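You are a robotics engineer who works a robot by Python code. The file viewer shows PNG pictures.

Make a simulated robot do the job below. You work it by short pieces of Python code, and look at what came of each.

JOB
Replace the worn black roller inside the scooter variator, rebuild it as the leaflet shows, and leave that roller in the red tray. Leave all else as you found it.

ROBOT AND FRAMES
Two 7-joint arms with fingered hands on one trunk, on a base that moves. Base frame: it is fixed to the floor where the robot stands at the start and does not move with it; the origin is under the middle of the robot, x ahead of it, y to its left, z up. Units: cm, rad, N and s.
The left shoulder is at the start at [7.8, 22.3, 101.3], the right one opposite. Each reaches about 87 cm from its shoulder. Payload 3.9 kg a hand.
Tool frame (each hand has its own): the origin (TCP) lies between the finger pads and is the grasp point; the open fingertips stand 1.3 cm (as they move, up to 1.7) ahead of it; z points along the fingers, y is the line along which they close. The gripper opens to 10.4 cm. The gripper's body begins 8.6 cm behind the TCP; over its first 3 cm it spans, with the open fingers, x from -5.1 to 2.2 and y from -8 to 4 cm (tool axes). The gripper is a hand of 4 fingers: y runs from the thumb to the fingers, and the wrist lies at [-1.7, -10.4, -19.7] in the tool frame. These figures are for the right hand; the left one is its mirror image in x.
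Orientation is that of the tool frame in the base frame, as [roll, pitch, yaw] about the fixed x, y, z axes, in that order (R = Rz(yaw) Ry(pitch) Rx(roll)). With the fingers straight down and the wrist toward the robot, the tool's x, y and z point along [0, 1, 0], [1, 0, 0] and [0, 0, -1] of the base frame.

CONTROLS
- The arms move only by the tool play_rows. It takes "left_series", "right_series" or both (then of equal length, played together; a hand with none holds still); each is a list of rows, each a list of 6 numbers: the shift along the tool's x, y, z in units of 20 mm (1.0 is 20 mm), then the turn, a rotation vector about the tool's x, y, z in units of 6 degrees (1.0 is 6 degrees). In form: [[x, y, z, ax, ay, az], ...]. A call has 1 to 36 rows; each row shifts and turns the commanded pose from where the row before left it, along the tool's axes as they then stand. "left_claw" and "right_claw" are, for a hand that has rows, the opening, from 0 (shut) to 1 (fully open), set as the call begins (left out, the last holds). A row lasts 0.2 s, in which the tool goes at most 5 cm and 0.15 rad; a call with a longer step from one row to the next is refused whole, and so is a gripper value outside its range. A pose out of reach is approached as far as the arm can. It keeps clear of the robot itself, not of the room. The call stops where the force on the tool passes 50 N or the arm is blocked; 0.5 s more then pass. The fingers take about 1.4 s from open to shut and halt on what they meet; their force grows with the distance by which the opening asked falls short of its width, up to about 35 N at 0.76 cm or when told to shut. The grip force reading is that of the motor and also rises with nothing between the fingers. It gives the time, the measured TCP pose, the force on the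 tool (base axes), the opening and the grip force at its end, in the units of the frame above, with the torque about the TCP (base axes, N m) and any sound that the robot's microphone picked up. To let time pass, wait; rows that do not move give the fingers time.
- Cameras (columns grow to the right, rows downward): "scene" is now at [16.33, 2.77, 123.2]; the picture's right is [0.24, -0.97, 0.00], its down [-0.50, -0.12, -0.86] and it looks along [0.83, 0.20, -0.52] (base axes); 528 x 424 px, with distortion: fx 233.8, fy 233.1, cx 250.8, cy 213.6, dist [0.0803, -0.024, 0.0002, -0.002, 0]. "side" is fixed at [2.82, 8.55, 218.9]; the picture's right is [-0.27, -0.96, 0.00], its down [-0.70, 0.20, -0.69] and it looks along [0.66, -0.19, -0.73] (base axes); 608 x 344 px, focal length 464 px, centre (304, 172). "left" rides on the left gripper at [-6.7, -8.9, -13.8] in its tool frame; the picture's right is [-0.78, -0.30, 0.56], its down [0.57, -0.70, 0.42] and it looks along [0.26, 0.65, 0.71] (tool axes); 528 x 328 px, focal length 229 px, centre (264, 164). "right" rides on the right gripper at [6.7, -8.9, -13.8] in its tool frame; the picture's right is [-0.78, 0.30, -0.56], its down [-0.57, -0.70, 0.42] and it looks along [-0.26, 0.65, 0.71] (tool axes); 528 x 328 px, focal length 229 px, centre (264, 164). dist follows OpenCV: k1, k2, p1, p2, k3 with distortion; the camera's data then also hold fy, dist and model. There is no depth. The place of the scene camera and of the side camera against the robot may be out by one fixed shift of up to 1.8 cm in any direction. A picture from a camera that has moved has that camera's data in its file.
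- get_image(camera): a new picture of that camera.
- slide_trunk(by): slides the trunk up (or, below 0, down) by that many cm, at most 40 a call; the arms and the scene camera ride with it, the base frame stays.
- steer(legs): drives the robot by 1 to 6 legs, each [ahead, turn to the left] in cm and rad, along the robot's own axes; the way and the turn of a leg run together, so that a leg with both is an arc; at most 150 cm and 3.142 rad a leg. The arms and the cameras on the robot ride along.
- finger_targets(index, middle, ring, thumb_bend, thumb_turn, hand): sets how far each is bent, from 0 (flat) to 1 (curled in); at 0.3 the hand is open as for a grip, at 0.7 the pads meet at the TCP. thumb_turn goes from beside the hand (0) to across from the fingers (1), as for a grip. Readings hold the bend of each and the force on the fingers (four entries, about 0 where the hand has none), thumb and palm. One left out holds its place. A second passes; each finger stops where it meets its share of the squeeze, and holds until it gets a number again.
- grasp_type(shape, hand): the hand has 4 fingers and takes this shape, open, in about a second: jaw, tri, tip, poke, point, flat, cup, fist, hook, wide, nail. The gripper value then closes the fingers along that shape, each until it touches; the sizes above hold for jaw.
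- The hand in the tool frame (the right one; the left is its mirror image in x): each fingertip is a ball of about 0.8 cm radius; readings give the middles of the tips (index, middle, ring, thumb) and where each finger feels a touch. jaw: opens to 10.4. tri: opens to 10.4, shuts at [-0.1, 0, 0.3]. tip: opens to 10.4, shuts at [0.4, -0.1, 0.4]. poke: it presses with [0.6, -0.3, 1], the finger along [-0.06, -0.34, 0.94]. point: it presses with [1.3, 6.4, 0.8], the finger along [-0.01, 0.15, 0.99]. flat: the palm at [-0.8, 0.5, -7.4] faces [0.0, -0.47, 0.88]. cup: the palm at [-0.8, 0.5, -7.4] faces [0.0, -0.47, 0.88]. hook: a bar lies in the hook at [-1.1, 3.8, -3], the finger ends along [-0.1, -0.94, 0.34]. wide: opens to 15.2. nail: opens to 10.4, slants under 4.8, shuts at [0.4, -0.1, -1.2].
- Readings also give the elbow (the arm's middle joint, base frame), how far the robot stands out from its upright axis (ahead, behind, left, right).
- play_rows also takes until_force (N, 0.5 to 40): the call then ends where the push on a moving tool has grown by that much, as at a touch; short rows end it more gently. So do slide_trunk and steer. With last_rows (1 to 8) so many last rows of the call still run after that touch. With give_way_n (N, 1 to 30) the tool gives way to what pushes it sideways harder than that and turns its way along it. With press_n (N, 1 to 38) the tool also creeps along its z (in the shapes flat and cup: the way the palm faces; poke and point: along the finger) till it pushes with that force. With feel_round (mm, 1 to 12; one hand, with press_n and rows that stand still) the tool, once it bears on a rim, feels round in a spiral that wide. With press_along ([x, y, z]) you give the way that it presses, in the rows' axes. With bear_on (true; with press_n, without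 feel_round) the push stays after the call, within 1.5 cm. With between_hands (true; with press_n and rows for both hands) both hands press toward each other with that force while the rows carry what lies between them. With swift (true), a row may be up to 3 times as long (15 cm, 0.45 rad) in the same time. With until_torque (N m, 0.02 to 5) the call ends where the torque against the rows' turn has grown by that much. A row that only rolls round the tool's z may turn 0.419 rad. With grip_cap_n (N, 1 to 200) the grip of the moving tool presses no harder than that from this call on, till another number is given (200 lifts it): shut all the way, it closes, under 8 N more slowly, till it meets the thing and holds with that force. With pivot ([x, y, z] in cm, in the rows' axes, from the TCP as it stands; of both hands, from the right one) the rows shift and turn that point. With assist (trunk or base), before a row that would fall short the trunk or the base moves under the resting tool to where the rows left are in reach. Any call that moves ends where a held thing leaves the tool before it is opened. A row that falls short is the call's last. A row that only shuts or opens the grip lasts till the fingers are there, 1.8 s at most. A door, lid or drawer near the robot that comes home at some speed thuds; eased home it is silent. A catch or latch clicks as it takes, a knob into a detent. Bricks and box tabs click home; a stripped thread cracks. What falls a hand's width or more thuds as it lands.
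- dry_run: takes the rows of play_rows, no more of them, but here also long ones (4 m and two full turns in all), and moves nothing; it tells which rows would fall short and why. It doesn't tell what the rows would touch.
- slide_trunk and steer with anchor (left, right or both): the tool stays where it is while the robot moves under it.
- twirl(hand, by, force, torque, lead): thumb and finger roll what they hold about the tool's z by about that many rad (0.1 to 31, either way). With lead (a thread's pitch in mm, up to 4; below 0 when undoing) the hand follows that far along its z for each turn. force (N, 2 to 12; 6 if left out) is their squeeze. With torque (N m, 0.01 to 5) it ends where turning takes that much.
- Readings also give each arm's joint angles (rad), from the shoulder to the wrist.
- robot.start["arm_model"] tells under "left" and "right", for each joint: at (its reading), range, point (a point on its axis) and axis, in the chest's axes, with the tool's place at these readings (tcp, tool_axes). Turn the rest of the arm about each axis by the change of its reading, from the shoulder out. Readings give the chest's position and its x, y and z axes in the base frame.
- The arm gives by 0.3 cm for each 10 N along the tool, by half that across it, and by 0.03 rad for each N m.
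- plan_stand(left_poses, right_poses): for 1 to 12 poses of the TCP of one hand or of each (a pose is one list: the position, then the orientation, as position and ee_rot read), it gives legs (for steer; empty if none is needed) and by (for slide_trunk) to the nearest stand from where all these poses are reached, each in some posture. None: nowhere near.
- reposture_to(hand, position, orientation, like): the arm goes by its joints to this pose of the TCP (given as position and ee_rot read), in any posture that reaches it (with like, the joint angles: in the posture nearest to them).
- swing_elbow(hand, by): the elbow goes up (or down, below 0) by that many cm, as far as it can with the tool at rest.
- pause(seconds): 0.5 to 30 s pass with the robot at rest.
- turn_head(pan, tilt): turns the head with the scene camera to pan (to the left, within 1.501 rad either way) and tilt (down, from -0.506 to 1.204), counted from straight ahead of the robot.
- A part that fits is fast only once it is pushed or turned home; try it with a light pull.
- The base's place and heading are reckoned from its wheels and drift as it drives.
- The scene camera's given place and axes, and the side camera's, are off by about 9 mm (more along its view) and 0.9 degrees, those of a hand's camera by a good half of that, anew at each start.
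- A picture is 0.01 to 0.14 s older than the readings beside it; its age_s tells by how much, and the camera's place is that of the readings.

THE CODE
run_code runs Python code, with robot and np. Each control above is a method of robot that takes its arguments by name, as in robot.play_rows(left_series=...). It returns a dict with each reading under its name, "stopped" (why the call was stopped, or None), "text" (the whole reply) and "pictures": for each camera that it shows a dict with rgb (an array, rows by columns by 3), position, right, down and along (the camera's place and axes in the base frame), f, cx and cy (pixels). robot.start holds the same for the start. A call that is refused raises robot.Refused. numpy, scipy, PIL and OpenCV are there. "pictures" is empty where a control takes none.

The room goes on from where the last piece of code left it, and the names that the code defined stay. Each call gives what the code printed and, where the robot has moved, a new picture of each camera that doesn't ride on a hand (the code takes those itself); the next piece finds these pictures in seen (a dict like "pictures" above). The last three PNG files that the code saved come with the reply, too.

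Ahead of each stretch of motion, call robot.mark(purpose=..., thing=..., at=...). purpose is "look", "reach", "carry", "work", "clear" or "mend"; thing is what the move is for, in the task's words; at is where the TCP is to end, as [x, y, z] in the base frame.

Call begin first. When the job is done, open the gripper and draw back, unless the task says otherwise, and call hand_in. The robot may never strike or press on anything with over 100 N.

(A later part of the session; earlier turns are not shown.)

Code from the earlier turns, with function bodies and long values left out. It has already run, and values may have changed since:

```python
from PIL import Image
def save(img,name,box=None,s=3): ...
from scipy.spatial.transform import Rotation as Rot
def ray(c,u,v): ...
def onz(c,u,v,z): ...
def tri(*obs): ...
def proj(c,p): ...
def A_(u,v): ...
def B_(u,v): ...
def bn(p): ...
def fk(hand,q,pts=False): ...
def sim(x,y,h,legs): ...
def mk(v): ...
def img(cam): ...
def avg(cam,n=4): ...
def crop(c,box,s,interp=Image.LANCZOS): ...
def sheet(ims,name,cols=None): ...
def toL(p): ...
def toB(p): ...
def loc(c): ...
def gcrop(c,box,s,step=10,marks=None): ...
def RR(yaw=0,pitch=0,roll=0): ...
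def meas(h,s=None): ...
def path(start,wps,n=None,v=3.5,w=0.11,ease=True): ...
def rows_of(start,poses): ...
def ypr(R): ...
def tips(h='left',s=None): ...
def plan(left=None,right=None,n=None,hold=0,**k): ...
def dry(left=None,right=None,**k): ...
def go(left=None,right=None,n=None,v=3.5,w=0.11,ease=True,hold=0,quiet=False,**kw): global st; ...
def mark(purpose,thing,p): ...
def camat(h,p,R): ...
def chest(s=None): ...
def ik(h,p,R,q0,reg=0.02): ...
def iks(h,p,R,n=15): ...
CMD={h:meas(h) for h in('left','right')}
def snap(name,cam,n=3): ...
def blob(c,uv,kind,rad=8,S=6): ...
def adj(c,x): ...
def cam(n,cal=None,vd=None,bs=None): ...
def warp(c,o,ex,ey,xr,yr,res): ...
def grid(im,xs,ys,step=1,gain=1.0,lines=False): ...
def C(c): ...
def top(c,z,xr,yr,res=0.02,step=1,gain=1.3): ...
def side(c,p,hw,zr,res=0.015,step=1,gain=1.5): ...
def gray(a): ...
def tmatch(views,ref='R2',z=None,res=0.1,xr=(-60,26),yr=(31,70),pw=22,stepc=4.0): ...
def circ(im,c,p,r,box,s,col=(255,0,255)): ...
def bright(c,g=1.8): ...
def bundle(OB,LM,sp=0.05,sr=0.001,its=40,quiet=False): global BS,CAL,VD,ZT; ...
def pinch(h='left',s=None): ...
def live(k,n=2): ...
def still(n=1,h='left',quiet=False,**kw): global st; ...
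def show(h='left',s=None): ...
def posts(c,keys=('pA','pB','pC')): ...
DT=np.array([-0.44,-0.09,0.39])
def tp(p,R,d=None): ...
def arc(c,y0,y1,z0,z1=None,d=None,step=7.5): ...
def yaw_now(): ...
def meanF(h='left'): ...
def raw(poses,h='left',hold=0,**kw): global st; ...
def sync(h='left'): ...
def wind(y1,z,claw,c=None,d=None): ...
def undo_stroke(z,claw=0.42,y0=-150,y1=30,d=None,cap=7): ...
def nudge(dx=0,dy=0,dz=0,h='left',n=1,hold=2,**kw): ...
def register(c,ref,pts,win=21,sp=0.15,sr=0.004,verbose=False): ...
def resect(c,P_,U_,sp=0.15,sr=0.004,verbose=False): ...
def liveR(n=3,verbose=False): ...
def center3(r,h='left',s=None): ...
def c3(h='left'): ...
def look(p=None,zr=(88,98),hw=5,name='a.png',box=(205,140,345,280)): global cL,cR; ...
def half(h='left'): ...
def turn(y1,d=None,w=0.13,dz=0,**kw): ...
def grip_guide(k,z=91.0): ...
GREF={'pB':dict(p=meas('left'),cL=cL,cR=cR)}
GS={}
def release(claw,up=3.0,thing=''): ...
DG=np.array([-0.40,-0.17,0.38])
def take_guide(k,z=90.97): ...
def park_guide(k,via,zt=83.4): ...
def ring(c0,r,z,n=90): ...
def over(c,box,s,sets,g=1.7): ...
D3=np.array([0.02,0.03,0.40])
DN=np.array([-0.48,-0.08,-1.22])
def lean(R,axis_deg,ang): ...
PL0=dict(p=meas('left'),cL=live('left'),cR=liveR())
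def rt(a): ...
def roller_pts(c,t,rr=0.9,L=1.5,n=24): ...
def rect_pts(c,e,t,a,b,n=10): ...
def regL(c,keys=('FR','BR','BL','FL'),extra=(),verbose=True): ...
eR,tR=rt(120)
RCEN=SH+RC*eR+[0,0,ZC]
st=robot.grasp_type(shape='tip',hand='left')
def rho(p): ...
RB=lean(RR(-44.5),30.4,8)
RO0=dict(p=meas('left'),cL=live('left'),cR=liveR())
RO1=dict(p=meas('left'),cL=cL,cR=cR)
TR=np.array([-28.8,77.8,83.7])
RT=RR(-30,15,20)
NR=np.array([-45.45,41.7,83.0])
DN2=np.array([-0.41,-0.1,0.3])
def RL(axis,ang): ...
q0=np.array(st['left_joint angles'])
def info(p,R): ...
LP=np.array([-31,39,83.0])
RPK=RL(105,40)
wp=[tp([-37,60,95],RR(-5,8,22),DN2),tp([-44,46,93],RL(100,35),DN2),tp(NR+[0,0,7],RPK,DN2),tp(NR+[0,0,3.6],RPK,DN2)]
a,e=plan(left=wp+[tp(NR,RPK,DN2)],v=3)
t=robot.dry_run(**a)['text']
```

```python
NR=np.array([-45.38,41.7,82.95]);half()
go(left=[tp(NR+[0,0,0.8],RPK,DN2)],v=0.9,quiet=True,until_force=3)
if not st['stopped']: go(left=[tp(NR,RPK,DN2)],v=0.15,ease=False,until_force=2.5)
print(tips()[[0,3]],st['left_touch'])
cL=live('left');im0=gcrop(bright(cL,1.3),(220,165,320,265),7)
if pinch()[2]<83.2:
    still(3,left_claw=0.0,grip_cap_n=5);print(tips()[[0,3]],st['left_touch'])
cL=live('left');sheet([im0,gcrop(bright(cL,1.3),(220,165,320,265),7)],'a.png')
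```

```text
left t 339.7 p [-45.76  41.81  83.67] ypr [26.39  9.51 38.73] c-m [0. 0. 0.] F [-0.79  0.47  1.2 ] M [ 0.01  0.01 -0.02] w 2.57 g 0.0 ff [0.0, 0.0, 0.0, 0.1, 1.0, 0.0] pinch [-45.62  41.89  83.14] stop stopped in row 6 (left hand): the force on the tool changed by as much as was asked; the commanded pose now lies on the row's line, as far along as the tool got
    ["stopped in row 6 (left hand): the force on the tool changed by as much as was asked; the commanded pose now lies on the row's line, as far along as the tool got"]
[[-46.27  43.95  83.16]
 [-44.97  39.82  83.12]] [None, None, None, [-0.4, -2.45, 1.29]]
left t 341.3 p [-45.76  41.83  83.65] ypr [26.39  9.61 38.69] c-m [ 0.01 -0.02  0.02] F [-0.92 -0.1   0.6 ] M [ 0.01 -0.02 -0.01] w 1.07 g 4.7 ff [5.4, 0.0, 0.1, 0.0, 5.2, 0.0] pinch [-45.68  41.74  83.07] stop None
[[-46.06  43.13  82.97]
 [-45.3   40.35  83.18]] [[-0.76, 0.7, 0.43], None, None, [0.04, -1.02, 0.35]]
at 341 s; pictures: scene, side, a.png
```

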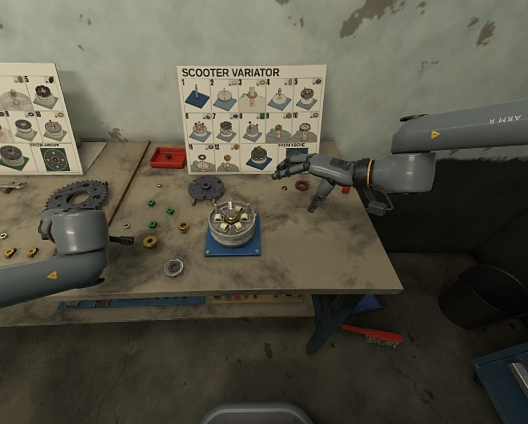

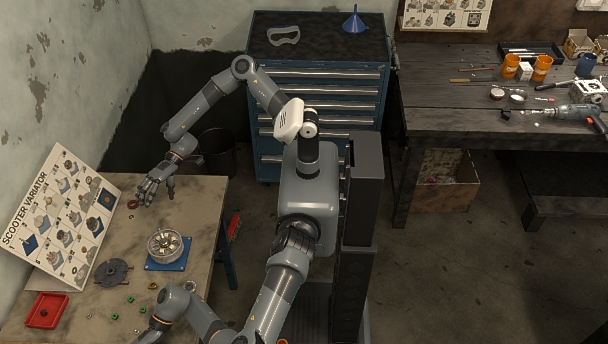

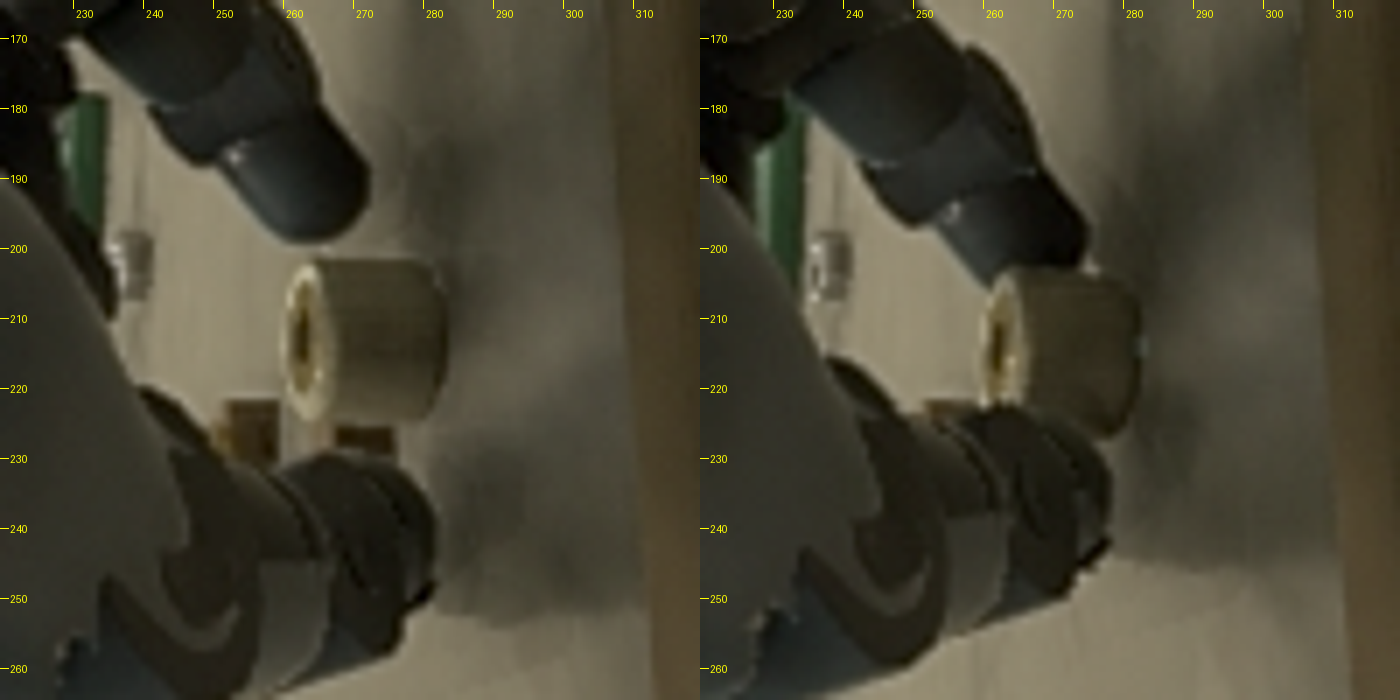

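```python
p,R=meas('left');rc_t=R.T@(np.array([-45.38,41.65,82.6])-p);ra_t=R.T@np.array([0,0,1.])
RPL=RL(75,-37);print('axis at place',RPL@ra_t,'centre rel pinch',RPL@(rc_t-DN2))
LP=np.array([-30.8,37.8,83.05])
mark('carry','new cream roller',LP+[0,0,0.3])
nudge(0,0,3,n=5,hold=0,quiet=True);cL=live('left');im0=gcrop(bright(cL,1.3),(220,165,320,265),7);show()
wp=[tp([-43,41,89],RL(100,25),DN2),tp([-35,38.8,90],RL(82,-22),DN2),tp(LP+[0,0,4.5],RPL,DN2),tp(LP+[0,0,1.6],RPL,DN2)]
a,e=plan(left=wp+[tp(LP,RPL,DN2)],v=2.5);t=robot.dry_run(**a)['text'];print(t)
if t.startswith('every') and st['left_grip_width']>0.9:
    go(left=wp,v=2.5,hold=1);print(tips())
    cL=live('left');cR=liveR()
    sheet([im0,gcrop(bright(cL,1.3),(220,165,320,265),7)],'a.png');sheet([side(cR,LP,8,(80,92),0.016,gain=1.8)],'b.png')
```

```text
axis at place [-0.94  0.25  0.23] centre rel pinch [ 0.48 -0.43  0.06]
left t 342.8 p [-45.67  41.83  86.59] ypr [26.39  9.51 38.73] c-m [-0.09 -0.02  0.08] F [ 0.67 -0.41  0.8 ] M [ 0.01 -0.02  0.02] w 1.08 g 5.3 ff [5.3, 0.1, 0.0, 0.0, 5.2, 0.1] pinch [-45.58  41.74  86.01] stop None
every row is in reach
left fingertips at the last pose, as now bent (base frame): [[73.3, 33.3, 82.9], [68.3, 34.4, 86.8], [66.4, 34.8, 86.3], [71.5, 31.0, 82.9]]
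left t 346.7 p [-31.1   37.93  84.57] ypr [ -2.61  -8.96 -36.03] c-m [-0.2  -0.01  0.07] F [-0.19  0.57 -0.5 ] M [-0.01 -0.    0.  ] w 1.08 g 5.1 ff [5.5, 0.0, 0.0, 0.0, 5.4, 0.0] pinch [-30.55  37.65  84.48] stop None
[[-30.11  39.04  84.45]
 [-35.21  38.52  88.38]
 [-37.14  38.21  87.91]
 [-30.98  36.25  84.51]]
at 347 s; pictures: scene, side, a.png, b.png
```

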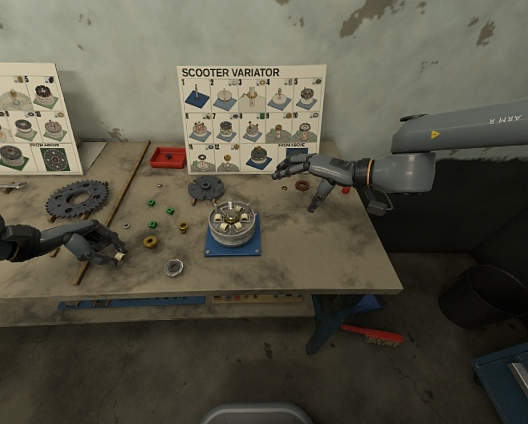

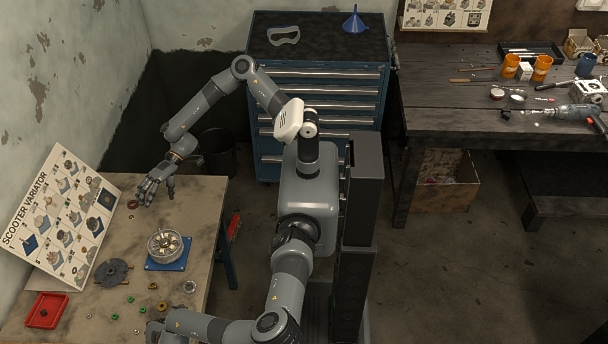

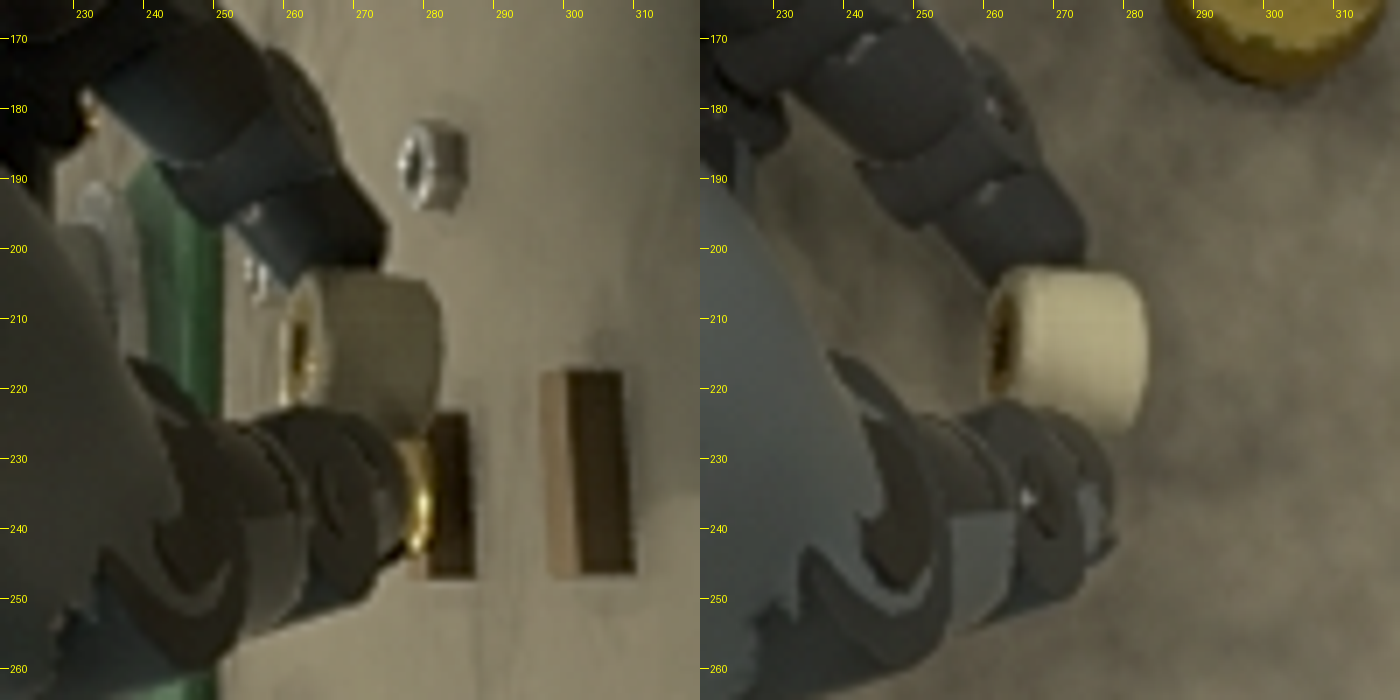

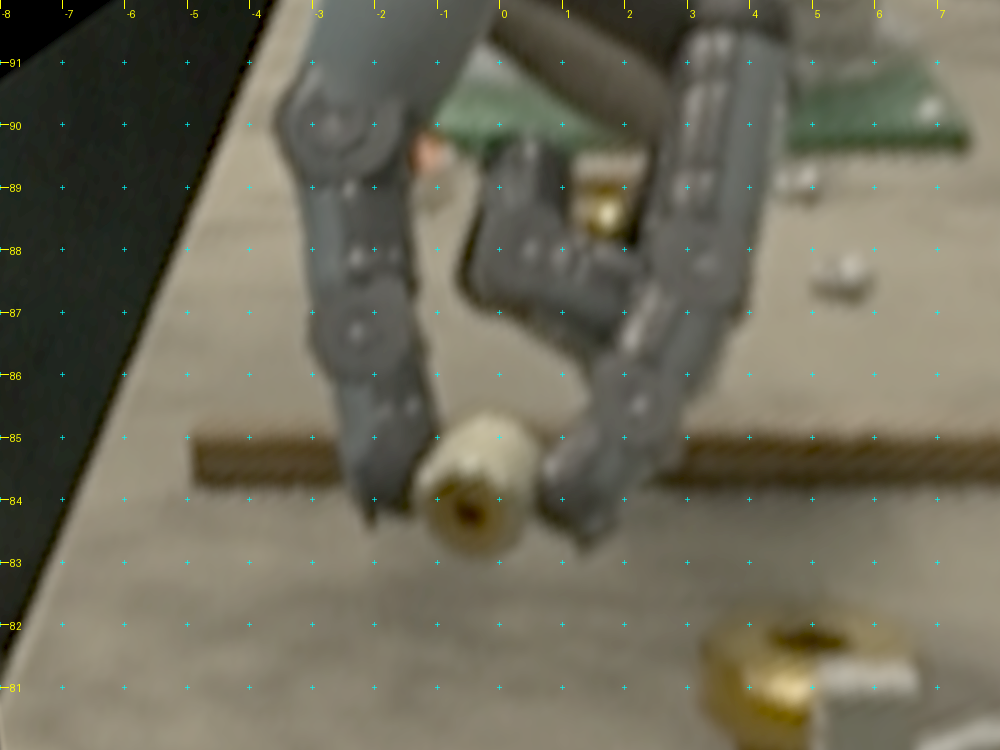

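```python
nudge(0,0,-0.8,n=2,hold=0,quiet=True)
nudge(0,0,-1.3,n=11,hold=0,ease=False,until_force=2.5);print(tips()[[0,3]],st['left_touch'])
ims=[side(liveR(),LP,4,(80.5,86.5),0.012,gain=1.8)]
if st['stopped']:
    mark('clear','new cream roller',LP+[0,0,4])
    still(4,left_claw=0.24);print(tips()[[0,3]],st['left_touch'])
    ims.append(side(liveR(),LP,4,(80.5,86.5),0.012,gain=1.8))
cL=live('left');sheet(ims+[gcrop(bright(cL,1.3),(220,165,320,265),5)],'a.png',2)
```

```text
left t 349.8 p [-31.19  37.97  83.1 ] ypr [ -2.61  -8.96 -36.03] c-m [0. 0. 0.] F [-0.38  0.5   0.5 ] M [ 0.04 -0.02 -0.02] w 1.08 g 5.0 ff [6.5, 0.0, 0.0, 0.0, 5.8, 0.1] pinch [-30.63  37.68  83.01] stop stopped in row 9 (left hand): the force on the tool changed by as much as was asked; the commanded pose now lies on the row's line, as far along as the tool got
    ["stopped in row 9 (left hand): the force on the tool changed by as much as was asked; the commanded pose now lies on the row's line, as far along as the tool got"]
[[-30.19  39.08  82.98]
 [-31.07  36.28  83.04]] [[-0.63, 0.66, 0.46], None, None, [-0.08, -1.06, 0.35]]
left t 351.9 p [-31.2   37.88  83.32] ypr [ -2.49  -8.87 -36.02] c-m [ 0.01  0.09 -0.22] F [-0.92  0.21  2.7 ] M [ 0.11 -0.04  0.05] w 2.32 g 0.1 ff [2.6, 0.0, 0.1, 0.1, 0.0, 0.0] pinch [-30.62  37.7   83.28] stop None
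[[-30.09  39.77  83.11]
 [-31.15  35.64  83.45]] [[-0.45, 2.2, 1.25], None, None, None]
at 352 s; pictures: scene, side, a.png
```

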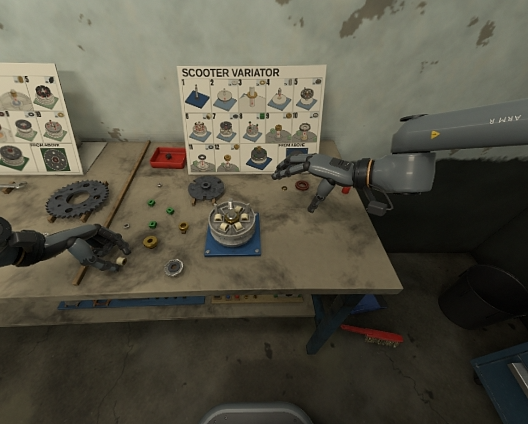

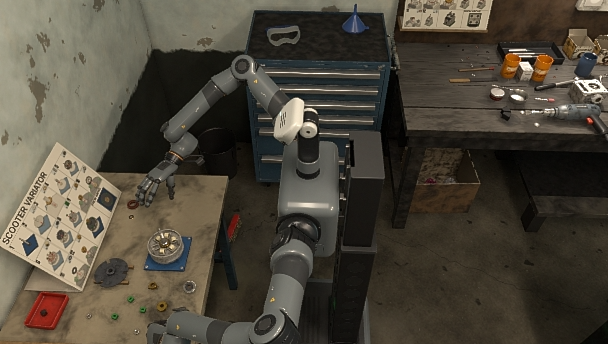

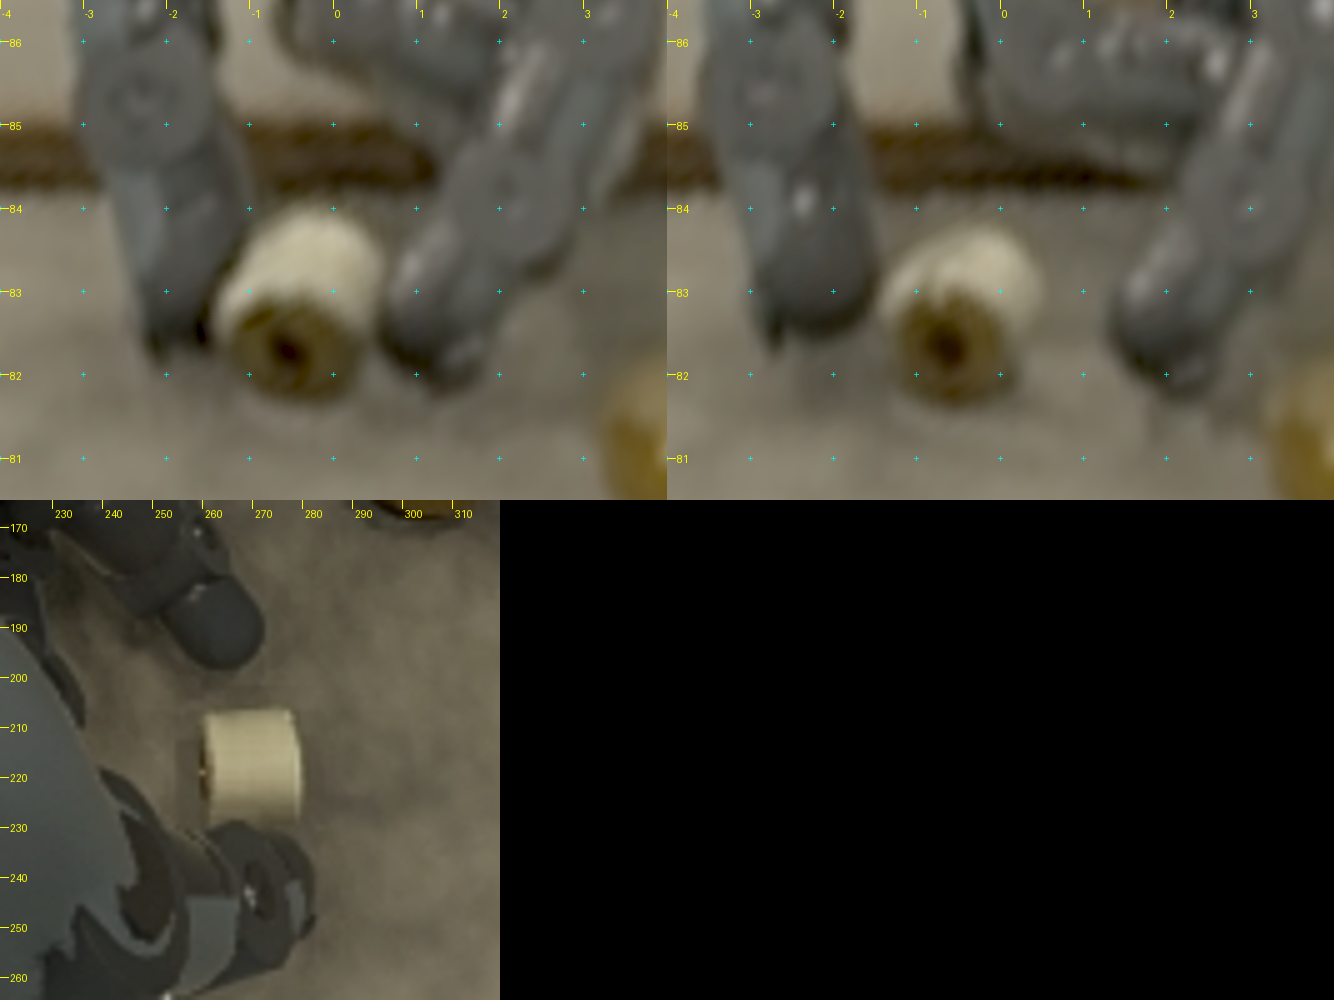

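```python
im0=top(cL,82.75,(-33.5,-27.5),(34.5,40.5),0.01)
def Rz(a): return Rot.from_euler('z',a,degrees=True).as_matrix()
AX=-17;RG=Rz(AX-30.4)@RB
p,R=CMD['left'];mark('reach','new cream roller',[-30.3,37.5,83.7])
go(left=[(p+[0,0,3],R),tp([-30.4,37.5,87.3],RL(30,-15),DG),tp([-30.3,37.4,86.3],RG,DG)],v=1.5,w=0.12,hold=1,left_claw=0.24)
cL=live('left');cR=liveR();print(st['left_fingertips'])
sheet([im0,top(cL,82.75,(-33.5,-27.5),(34.5,40.5),0.01),side(cR,LP,3,(81,87),0.01,gain=1.8)],'a.png',3)
```

```text
left t 356.4 p [-30.08  37.65  86.78] ypr [-92.23   2.02   7.91] c-m [-0.05  0.09 -0.04] F [-0.31 -0.63  0.  ] M [-0.04 -0.01 -0.02] w 2.31 g 0.0 ff [0.0, 0.0, 0.0, 0.0, 0.0, 0.1] pinch [-30.26  37.3   86.33] stop None
[[-0.83, 1.87, 0.52], [1.08, -0.42, -4.59], [2.98, -0.75, -5.43], [0.01, -2.23, 0.26]]
at 356 s; pictures: scene, side, a.png
```

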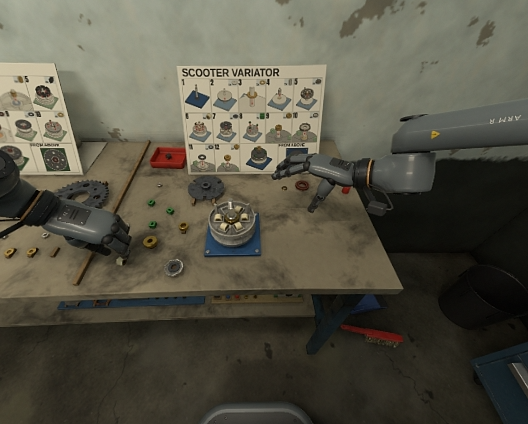

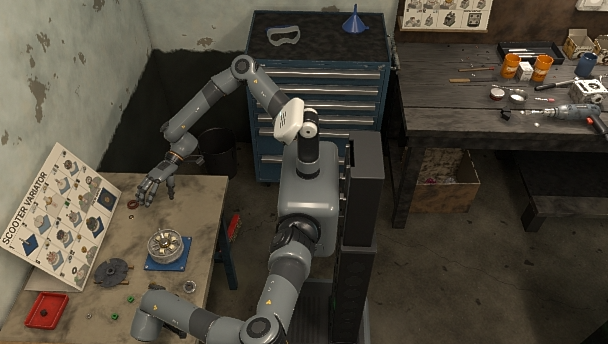

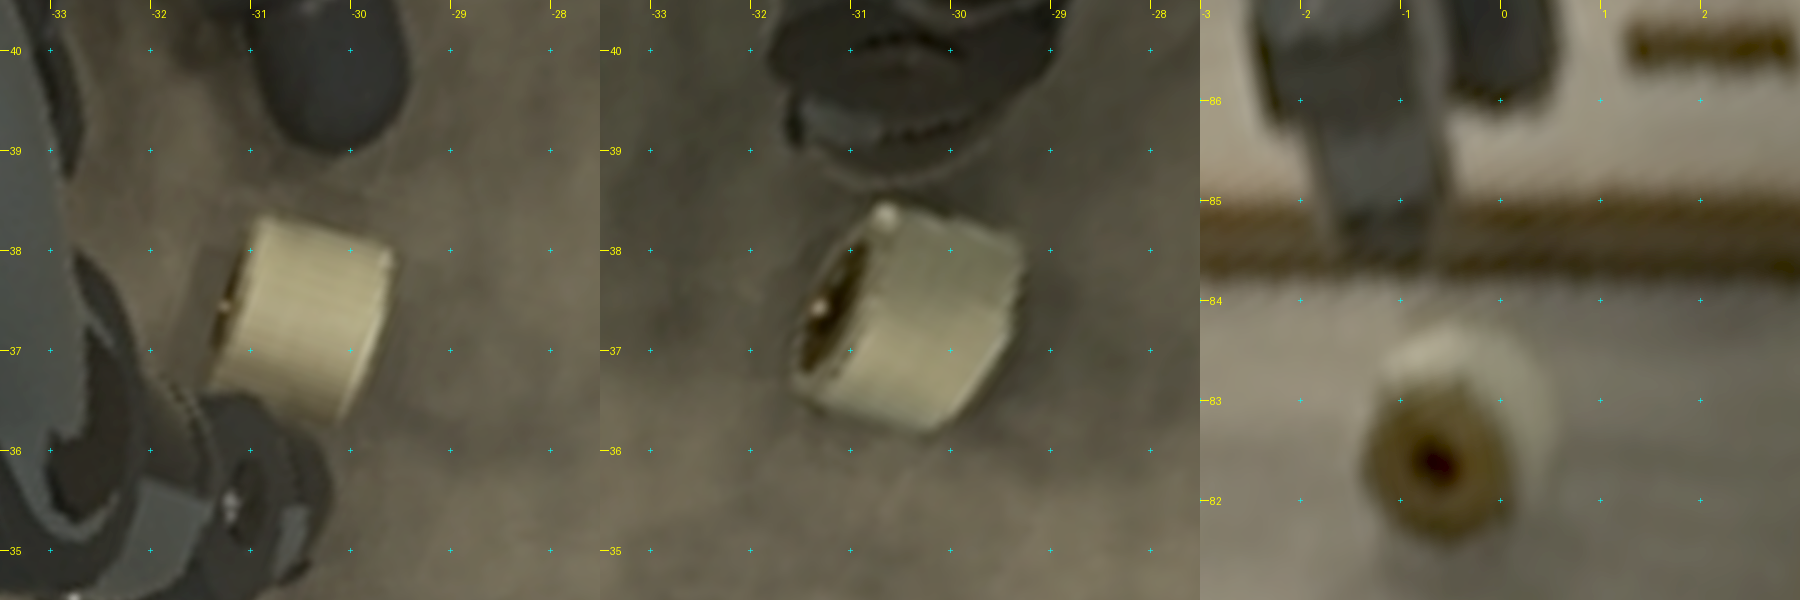

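```python
import inspect
show('left')
print(tips()); print(CMD['left'][0], ypr(CMD['left'][1]))
print('RB',ypr(RB),'DG',DG,'DT',DT,'D3',D3,'DN',DN)
cL=live('left');cS=live('scene')
RN0=np.array([-30.43,37.30,82.75]);a=np.radians(-17);tN=np.array([np.cos(a),np.sin(a),0])
u=proj(cL,RN0[None])[0];print(u)
box=(int(u[0])-50,int(u[1])-50,int(u[0])+50,int(u[1])+50)
sheet([over(cL,np.array(box),7,[(roller_pts(RN0,tN,L=1.45),(255,0,0))],g=1.2),Image.fromarray(np.asarray(cL['rgb']).astype('uint8')).resize((1056,656))],'a.png')
Image.fromarray(np.asarray(cS['rgb']).astype('uint8')).resize((1056,848)).save('b.png')
```

```text
left t 356.4 p [-30.08  37.65  86.78] ypr [-92.23   2.02   7.91] c-m [-0.05  0.09 -0.04] F [-0.31 -0.63  0.  ] M [-0.04 -0.01 -0.02] w 2.31 g 0.0 ff [0.0, 0.0, 0.0, 0.0, 0.0, 0.1] pinch [-30.26  37.3   86.33] stop None
[[-28.22  36.82  86.22]
 [-30.65  38.11  91.46]
 [-30.95  39.89  92.54]
 [-32.3   37.78  86.45]]
[-30.13  37.74  86.74] [-92.04   2.08   7.73]
RB [-44.64   2.08   7.73] DG [-0.4  -0.17  0.38] DT [-0.44 -0.09  0.39] D3 [0.02 0.03 0.4 ] DN [-0.48 -0.08 -1.22]
[292.08 226.28]
at 356 s; pictures: b.png
```

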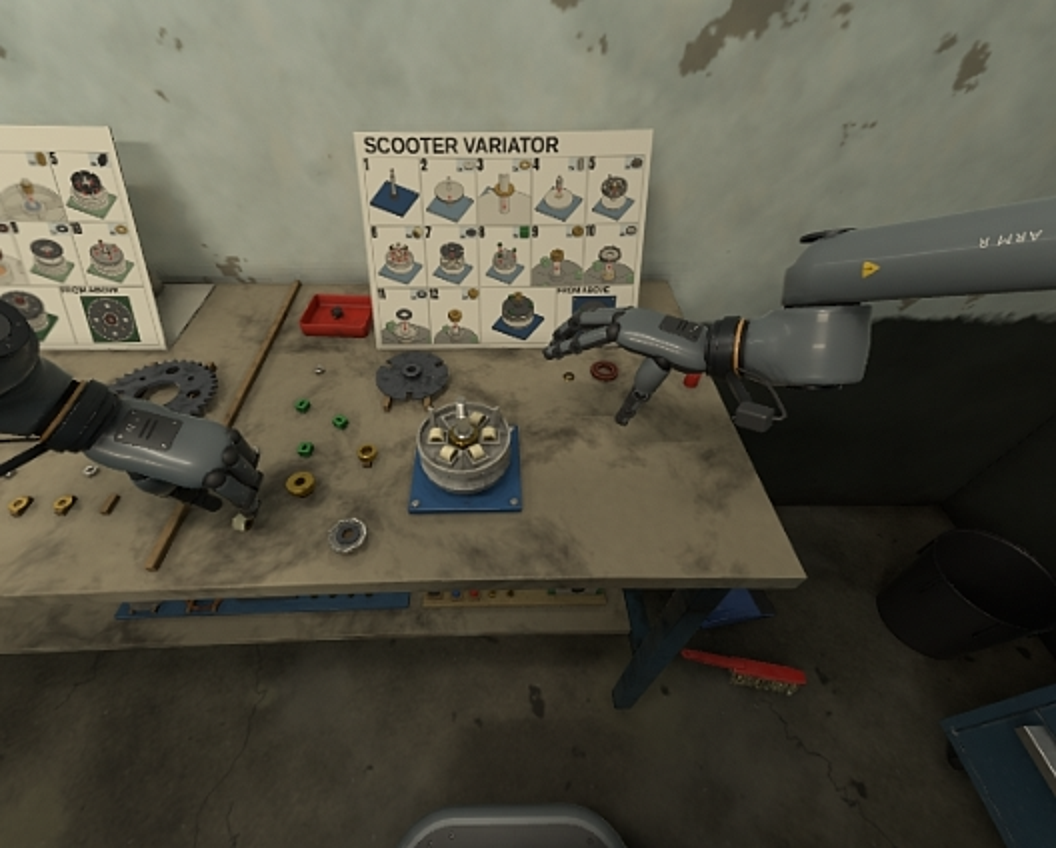

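View a.png

```text
The path a.png is not an absolute path, it should start with `/`. Maybe you meant /a.png?
```

```python
import os;print(os.getcwd())
sheet([over(cL,np.array(box),7,[(roller_pts(RN0,tN,L=1.45),(255,0,0))],g=1.2),gcrop(bright(cL,1.3),(130,60,400,328),700/270)],'a.png')
```

```text
/workdir/runs/start0
at 356 s; pictures: a.png
```

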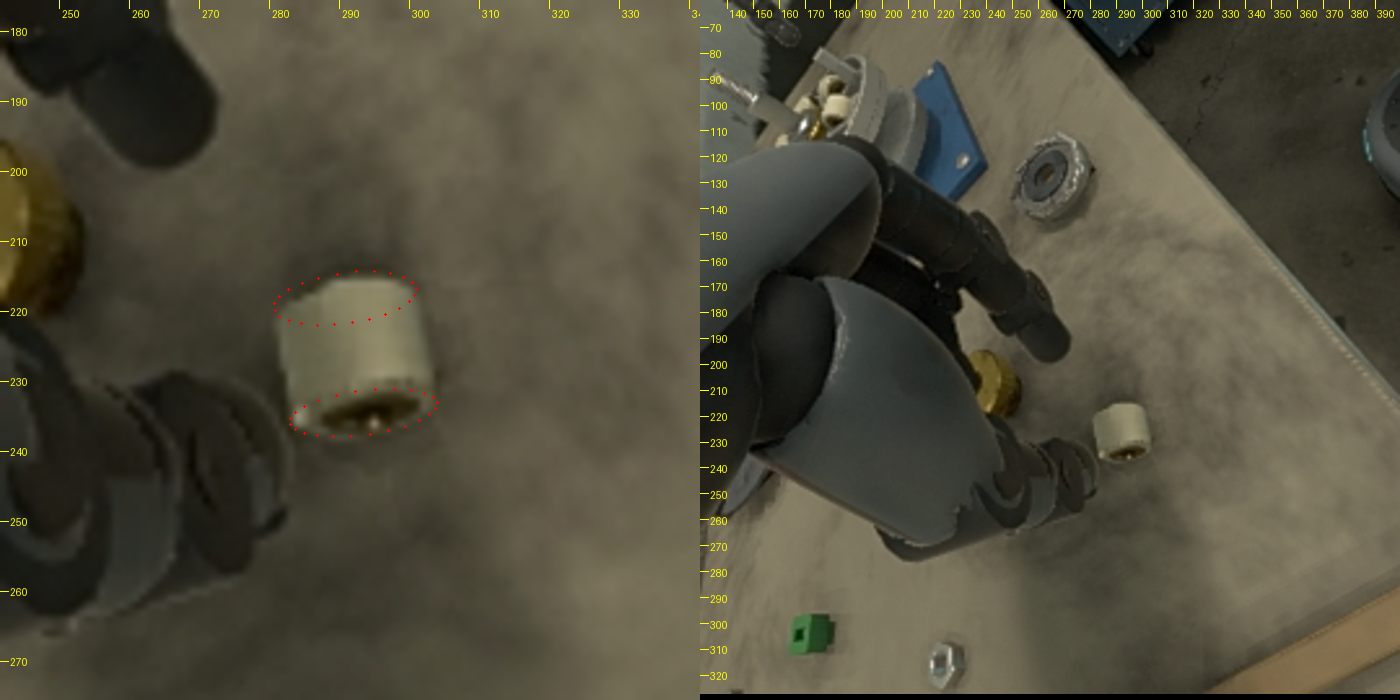

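```python
print(type(RO0)); 
def desc(o,d=0):
    if isinstance(o,dict): print(' '*d,'dict',list(o.keys())[:40])
    elif isinstance(o,(list,tuple)):
        print(' '*d,'seq',len(o))
        for x in o: desc(x,d+2)
    else: print(' '*d,type(o),getattr(o,'shape',''), o if np.size(o)<10 else '')
desc(RO0);desc(RO1);desc(PL0);desc(GREF['pB']);desc(GS['pB'])
print(np.array(st['left_fingertips']))
```

```text
<class 'dict'>
 dict ['p', 'cL', 'cR']
 dict ['p', 'cL', 'cR']
 dict ['p', 'cL', 'cR']
 dict ['p', 'cL', 'cR']
 dict ['p', 'c', 'cL']
[[-0.83  1.87  0.52]
 [ 1.08 -0.42 -4.59]
 [ 2.98 -0.75 -5.43]
 [ 0.01 -2.23  0.26]]
at 356 s; pictures: none, as the robot has not moved
```

```python
RG=CMD['left'][1]
er=np.array([np.cos(np.radians(73)),np.sin(np.radians(73)),0])
pg=RN0-0.13*er+[0,0,0.62]
t=tp(pg,RG,DT);print(pg,t[0])
mark('reach','new roller',t[0])
half()
go(left=[t],v=1.3,until_force=4,hold=1)
print(tips())
cL=live('left');u=proj(cL,RN0[None])[0]
box=np.array((int(u[0])-50,int(u[1])-50,int(u[0])+50,int(u[1])+50))
sheet([over(cL,box,7,[(roller_pts(RN0,tN,L=1.45),(255,0,0)),(tips()[[0,3]],(0,255,0))],g=1.4)],'a.png')
```

```text
[-30.47  37.18  83.37] [-30.38  37.56  83.82]
left t 358.2 p [-30.4   37.56  83.76] ypr [-92.22   2.02   7.74] c-m [ 0.02 -0.    0.06] F [ 1.08 -0.69  0.1 ] M [ 0.   -0.01 -0.01] w 2.31 g 0.0 ff [0.1, 0.1, 0.0, 0.0, 0.1, 0.0] pinch [-30.58  37.21  83.31] stop None
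[[-28.54  36.73  83.2 ]
 [-30.97  38.03  88.44]
 [-31.27  39.82  89.51]
 [-32.62  37.69  83.43]]
at 358 s; pictures: scene, side, a.png
```

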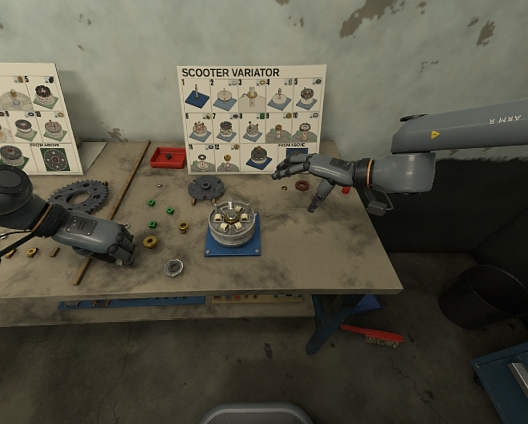

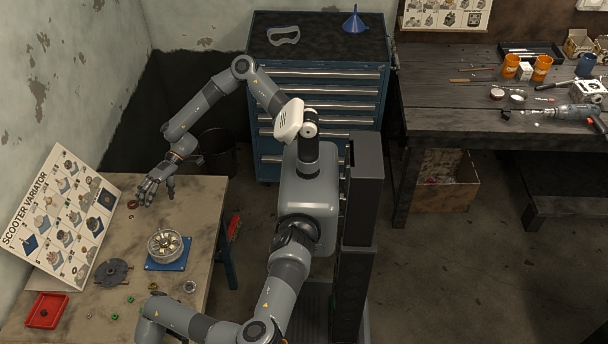

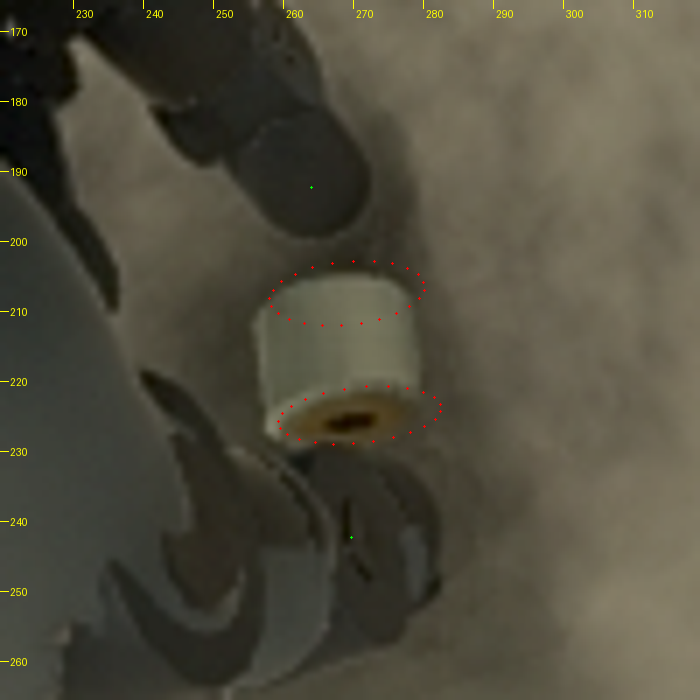

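```python
cL0=cL
bx=np.array((235,175,305,255))
pb=RO1['p'][0]-RO0['p'][0]
sheet([over(cL,bx,8,[(roller_pts(RN0,tN,L=1.45),(255,0,0)),(roller_pts(RN0+0.12*er,tN,L=1.45),(0,255,0))],g=1.4),over(RO0['cL'],bx,8,[(roller_pts(RCEN,tR,L=1.45),(255,0,0))],g=2),over(RO1['cL'],bx,8,[(roller_pts(RCEN+pb,tR,L=1.45),(255,0,0))],g=2)],'a.png')
print(proj(cL,np.array([RN0,RN0+0.1*er,RN0+[0,0,0.1],RN0+0.1*tN])))
```

```text
[[270.   216.09]
 [269.05 216.48]
 [269.18 215.8 ]
 [269.88 214.89]]
at 358 s; pictures: a.png
```

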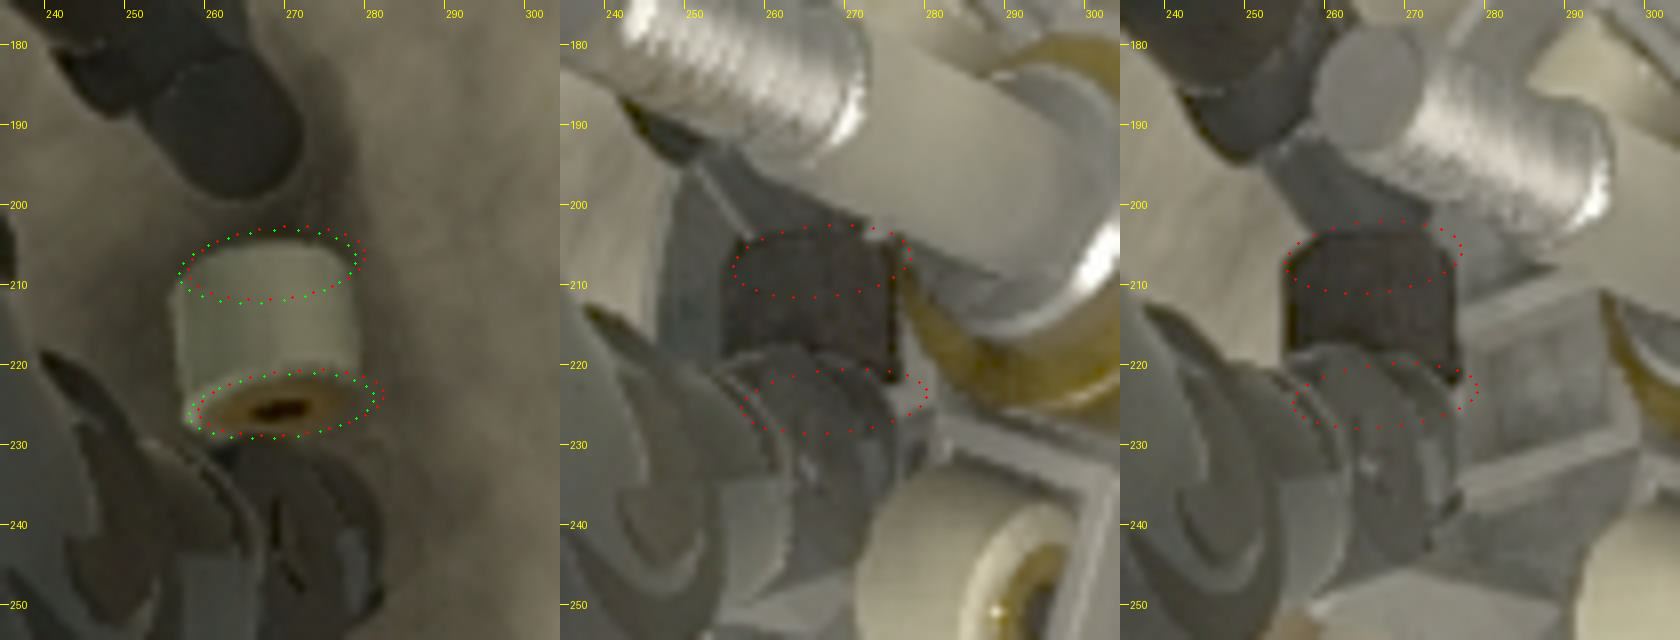

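```python
still(1,left_claw=0.0,grip_cap_n=5)
print(tips()[[0,3]],st['left_touch'])
NR0=dict(p=meas('left'),cL=live('left'))
p,R=CMD['left']
mark('carry','new roller',tp(RCEN+[0.11,-0.2,0.6],RB,DT)[0])
go(left=[(p+[0,0,2.5],R)],v=1.3)
NR1=dict(p=meas('left'),cL=live('left'))
sheet([over(NR0['cL'],bx,8,[],g=1.5),over(NR1['cL'],bx,8,[],g=1.5),over(RO1['cL'],bx,8,[],g=2)],'a.png')
```

```text
left t 359.5 p [-30.41  37.55  83.76] ypr [-92.21   1.96   7.68] c-m [0.03 0.01 0.06] F [ 0.62  0.95 -0.3 ] M [ 0.01  0.01 -0.03] w 0.66 g 5.1 ff [5.8, 0.0, 0.0, 0.0, 5.8, 0.1] pinch [-30.62  37.26  83.31] stop None
[[-29.41  36.8   83.21]
 [-31.83  37.72  83.41]] [[-0.58, 0.48, 0.47], None, None, [-0.09, -0.82, 0.31]]
left t 360.6 p [-30.44  37.55  86.33] ypr [-92.21   1.96   7.74] c-m [ 0.06  0.   -0.01] F [-0.38 -0.13  0.  ] M [-0.01 -0.   -0.02] w 0.6 g 5.0 ff [6.3, 0.1, 0.0, 0.0, 6.3, 0.0] pinch [-30.65  37.27  85.88] stop None
at 361 s; pictures: scene, side, a.png
```

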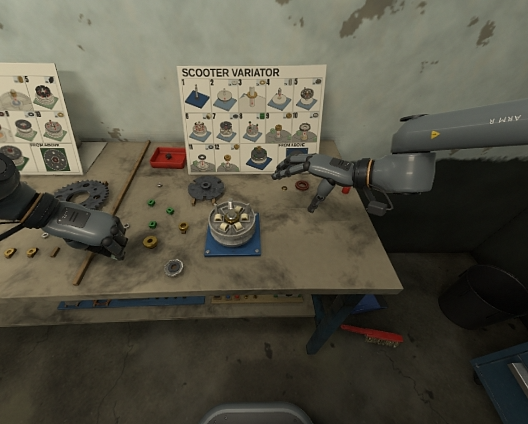

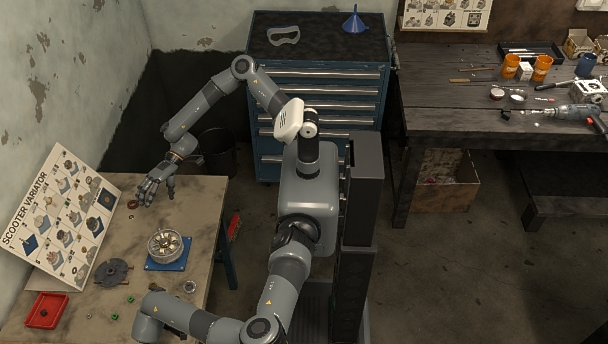

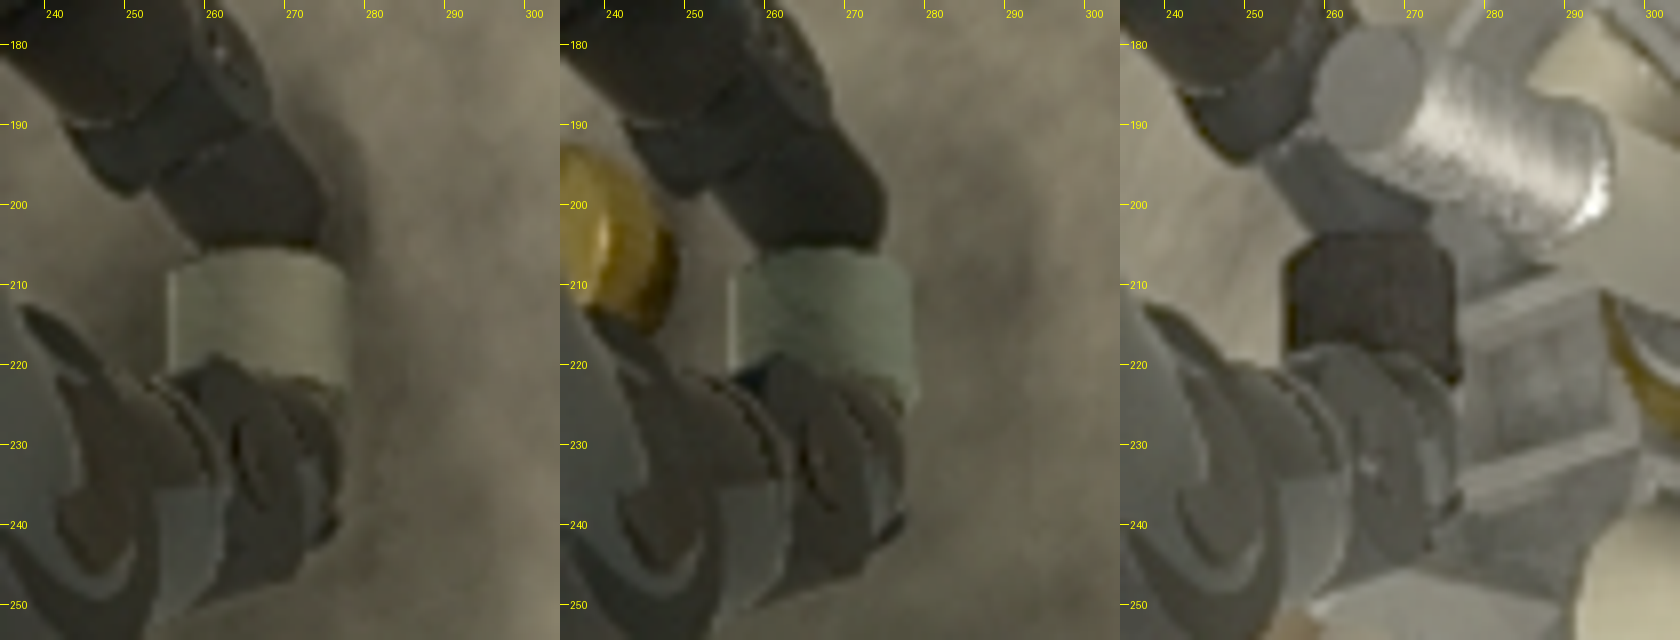

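```python
Rm=Rz(-20)@RB if 'Rz' in globals() and np.shape(Rz(0))==(3,3) else None
print(ypr(Rm))
pe=RO1['p'][0]+0.10*(-tR)+[0,0,0]
print(tR,pe)
p,R=CMD['left']
wp=[(np.array([-27,39.5,91.5]),Rz(-40)@RB),(np.array([-15,46.5,96.]),Rz(-8)@RB),(np.array([-7.6,48.3,95.5]),RB),(pe+[0,0,1.5],RB),(pe,RB)]
go(left=wp,v=3.0,hold=1)
print(rho(tips()[[0,3]]))
cL=live('left');cR=liveR()
NR2=dict(p=meas('left'),cL=cL,cR=cR)
bx2=np.array((225,165,335,275))
sheet([over(cL,bx2,7,[],g=1.7),over(RO1['cL'],bx2,7,[],g=1.7)],'a.png')
```

```text
[-64.64   2.08   7.73]
[-0.86 -0.51  0.  ] [-6.85 48.21 91.83]
left t 363.9 p [-6.81 48.19 91.76] ypr [-44.83   1.96   7.8 ] c-m [-0.04  0.02  0.07] F [ 0.19 -0.25  0.  ] M [-0.01 -0.    0.02] w 0.6 g 4.6 ff [6.2, 0.1, 0.0, 0.0, 6.1, 0.0] pinch [-6.71 47.8  91.32] stop None
[[ 2.89 -1.28 91.21]
 [ 2.95  1.3  91.42]]
at 364 s; pictures: scene, side, a.png
```

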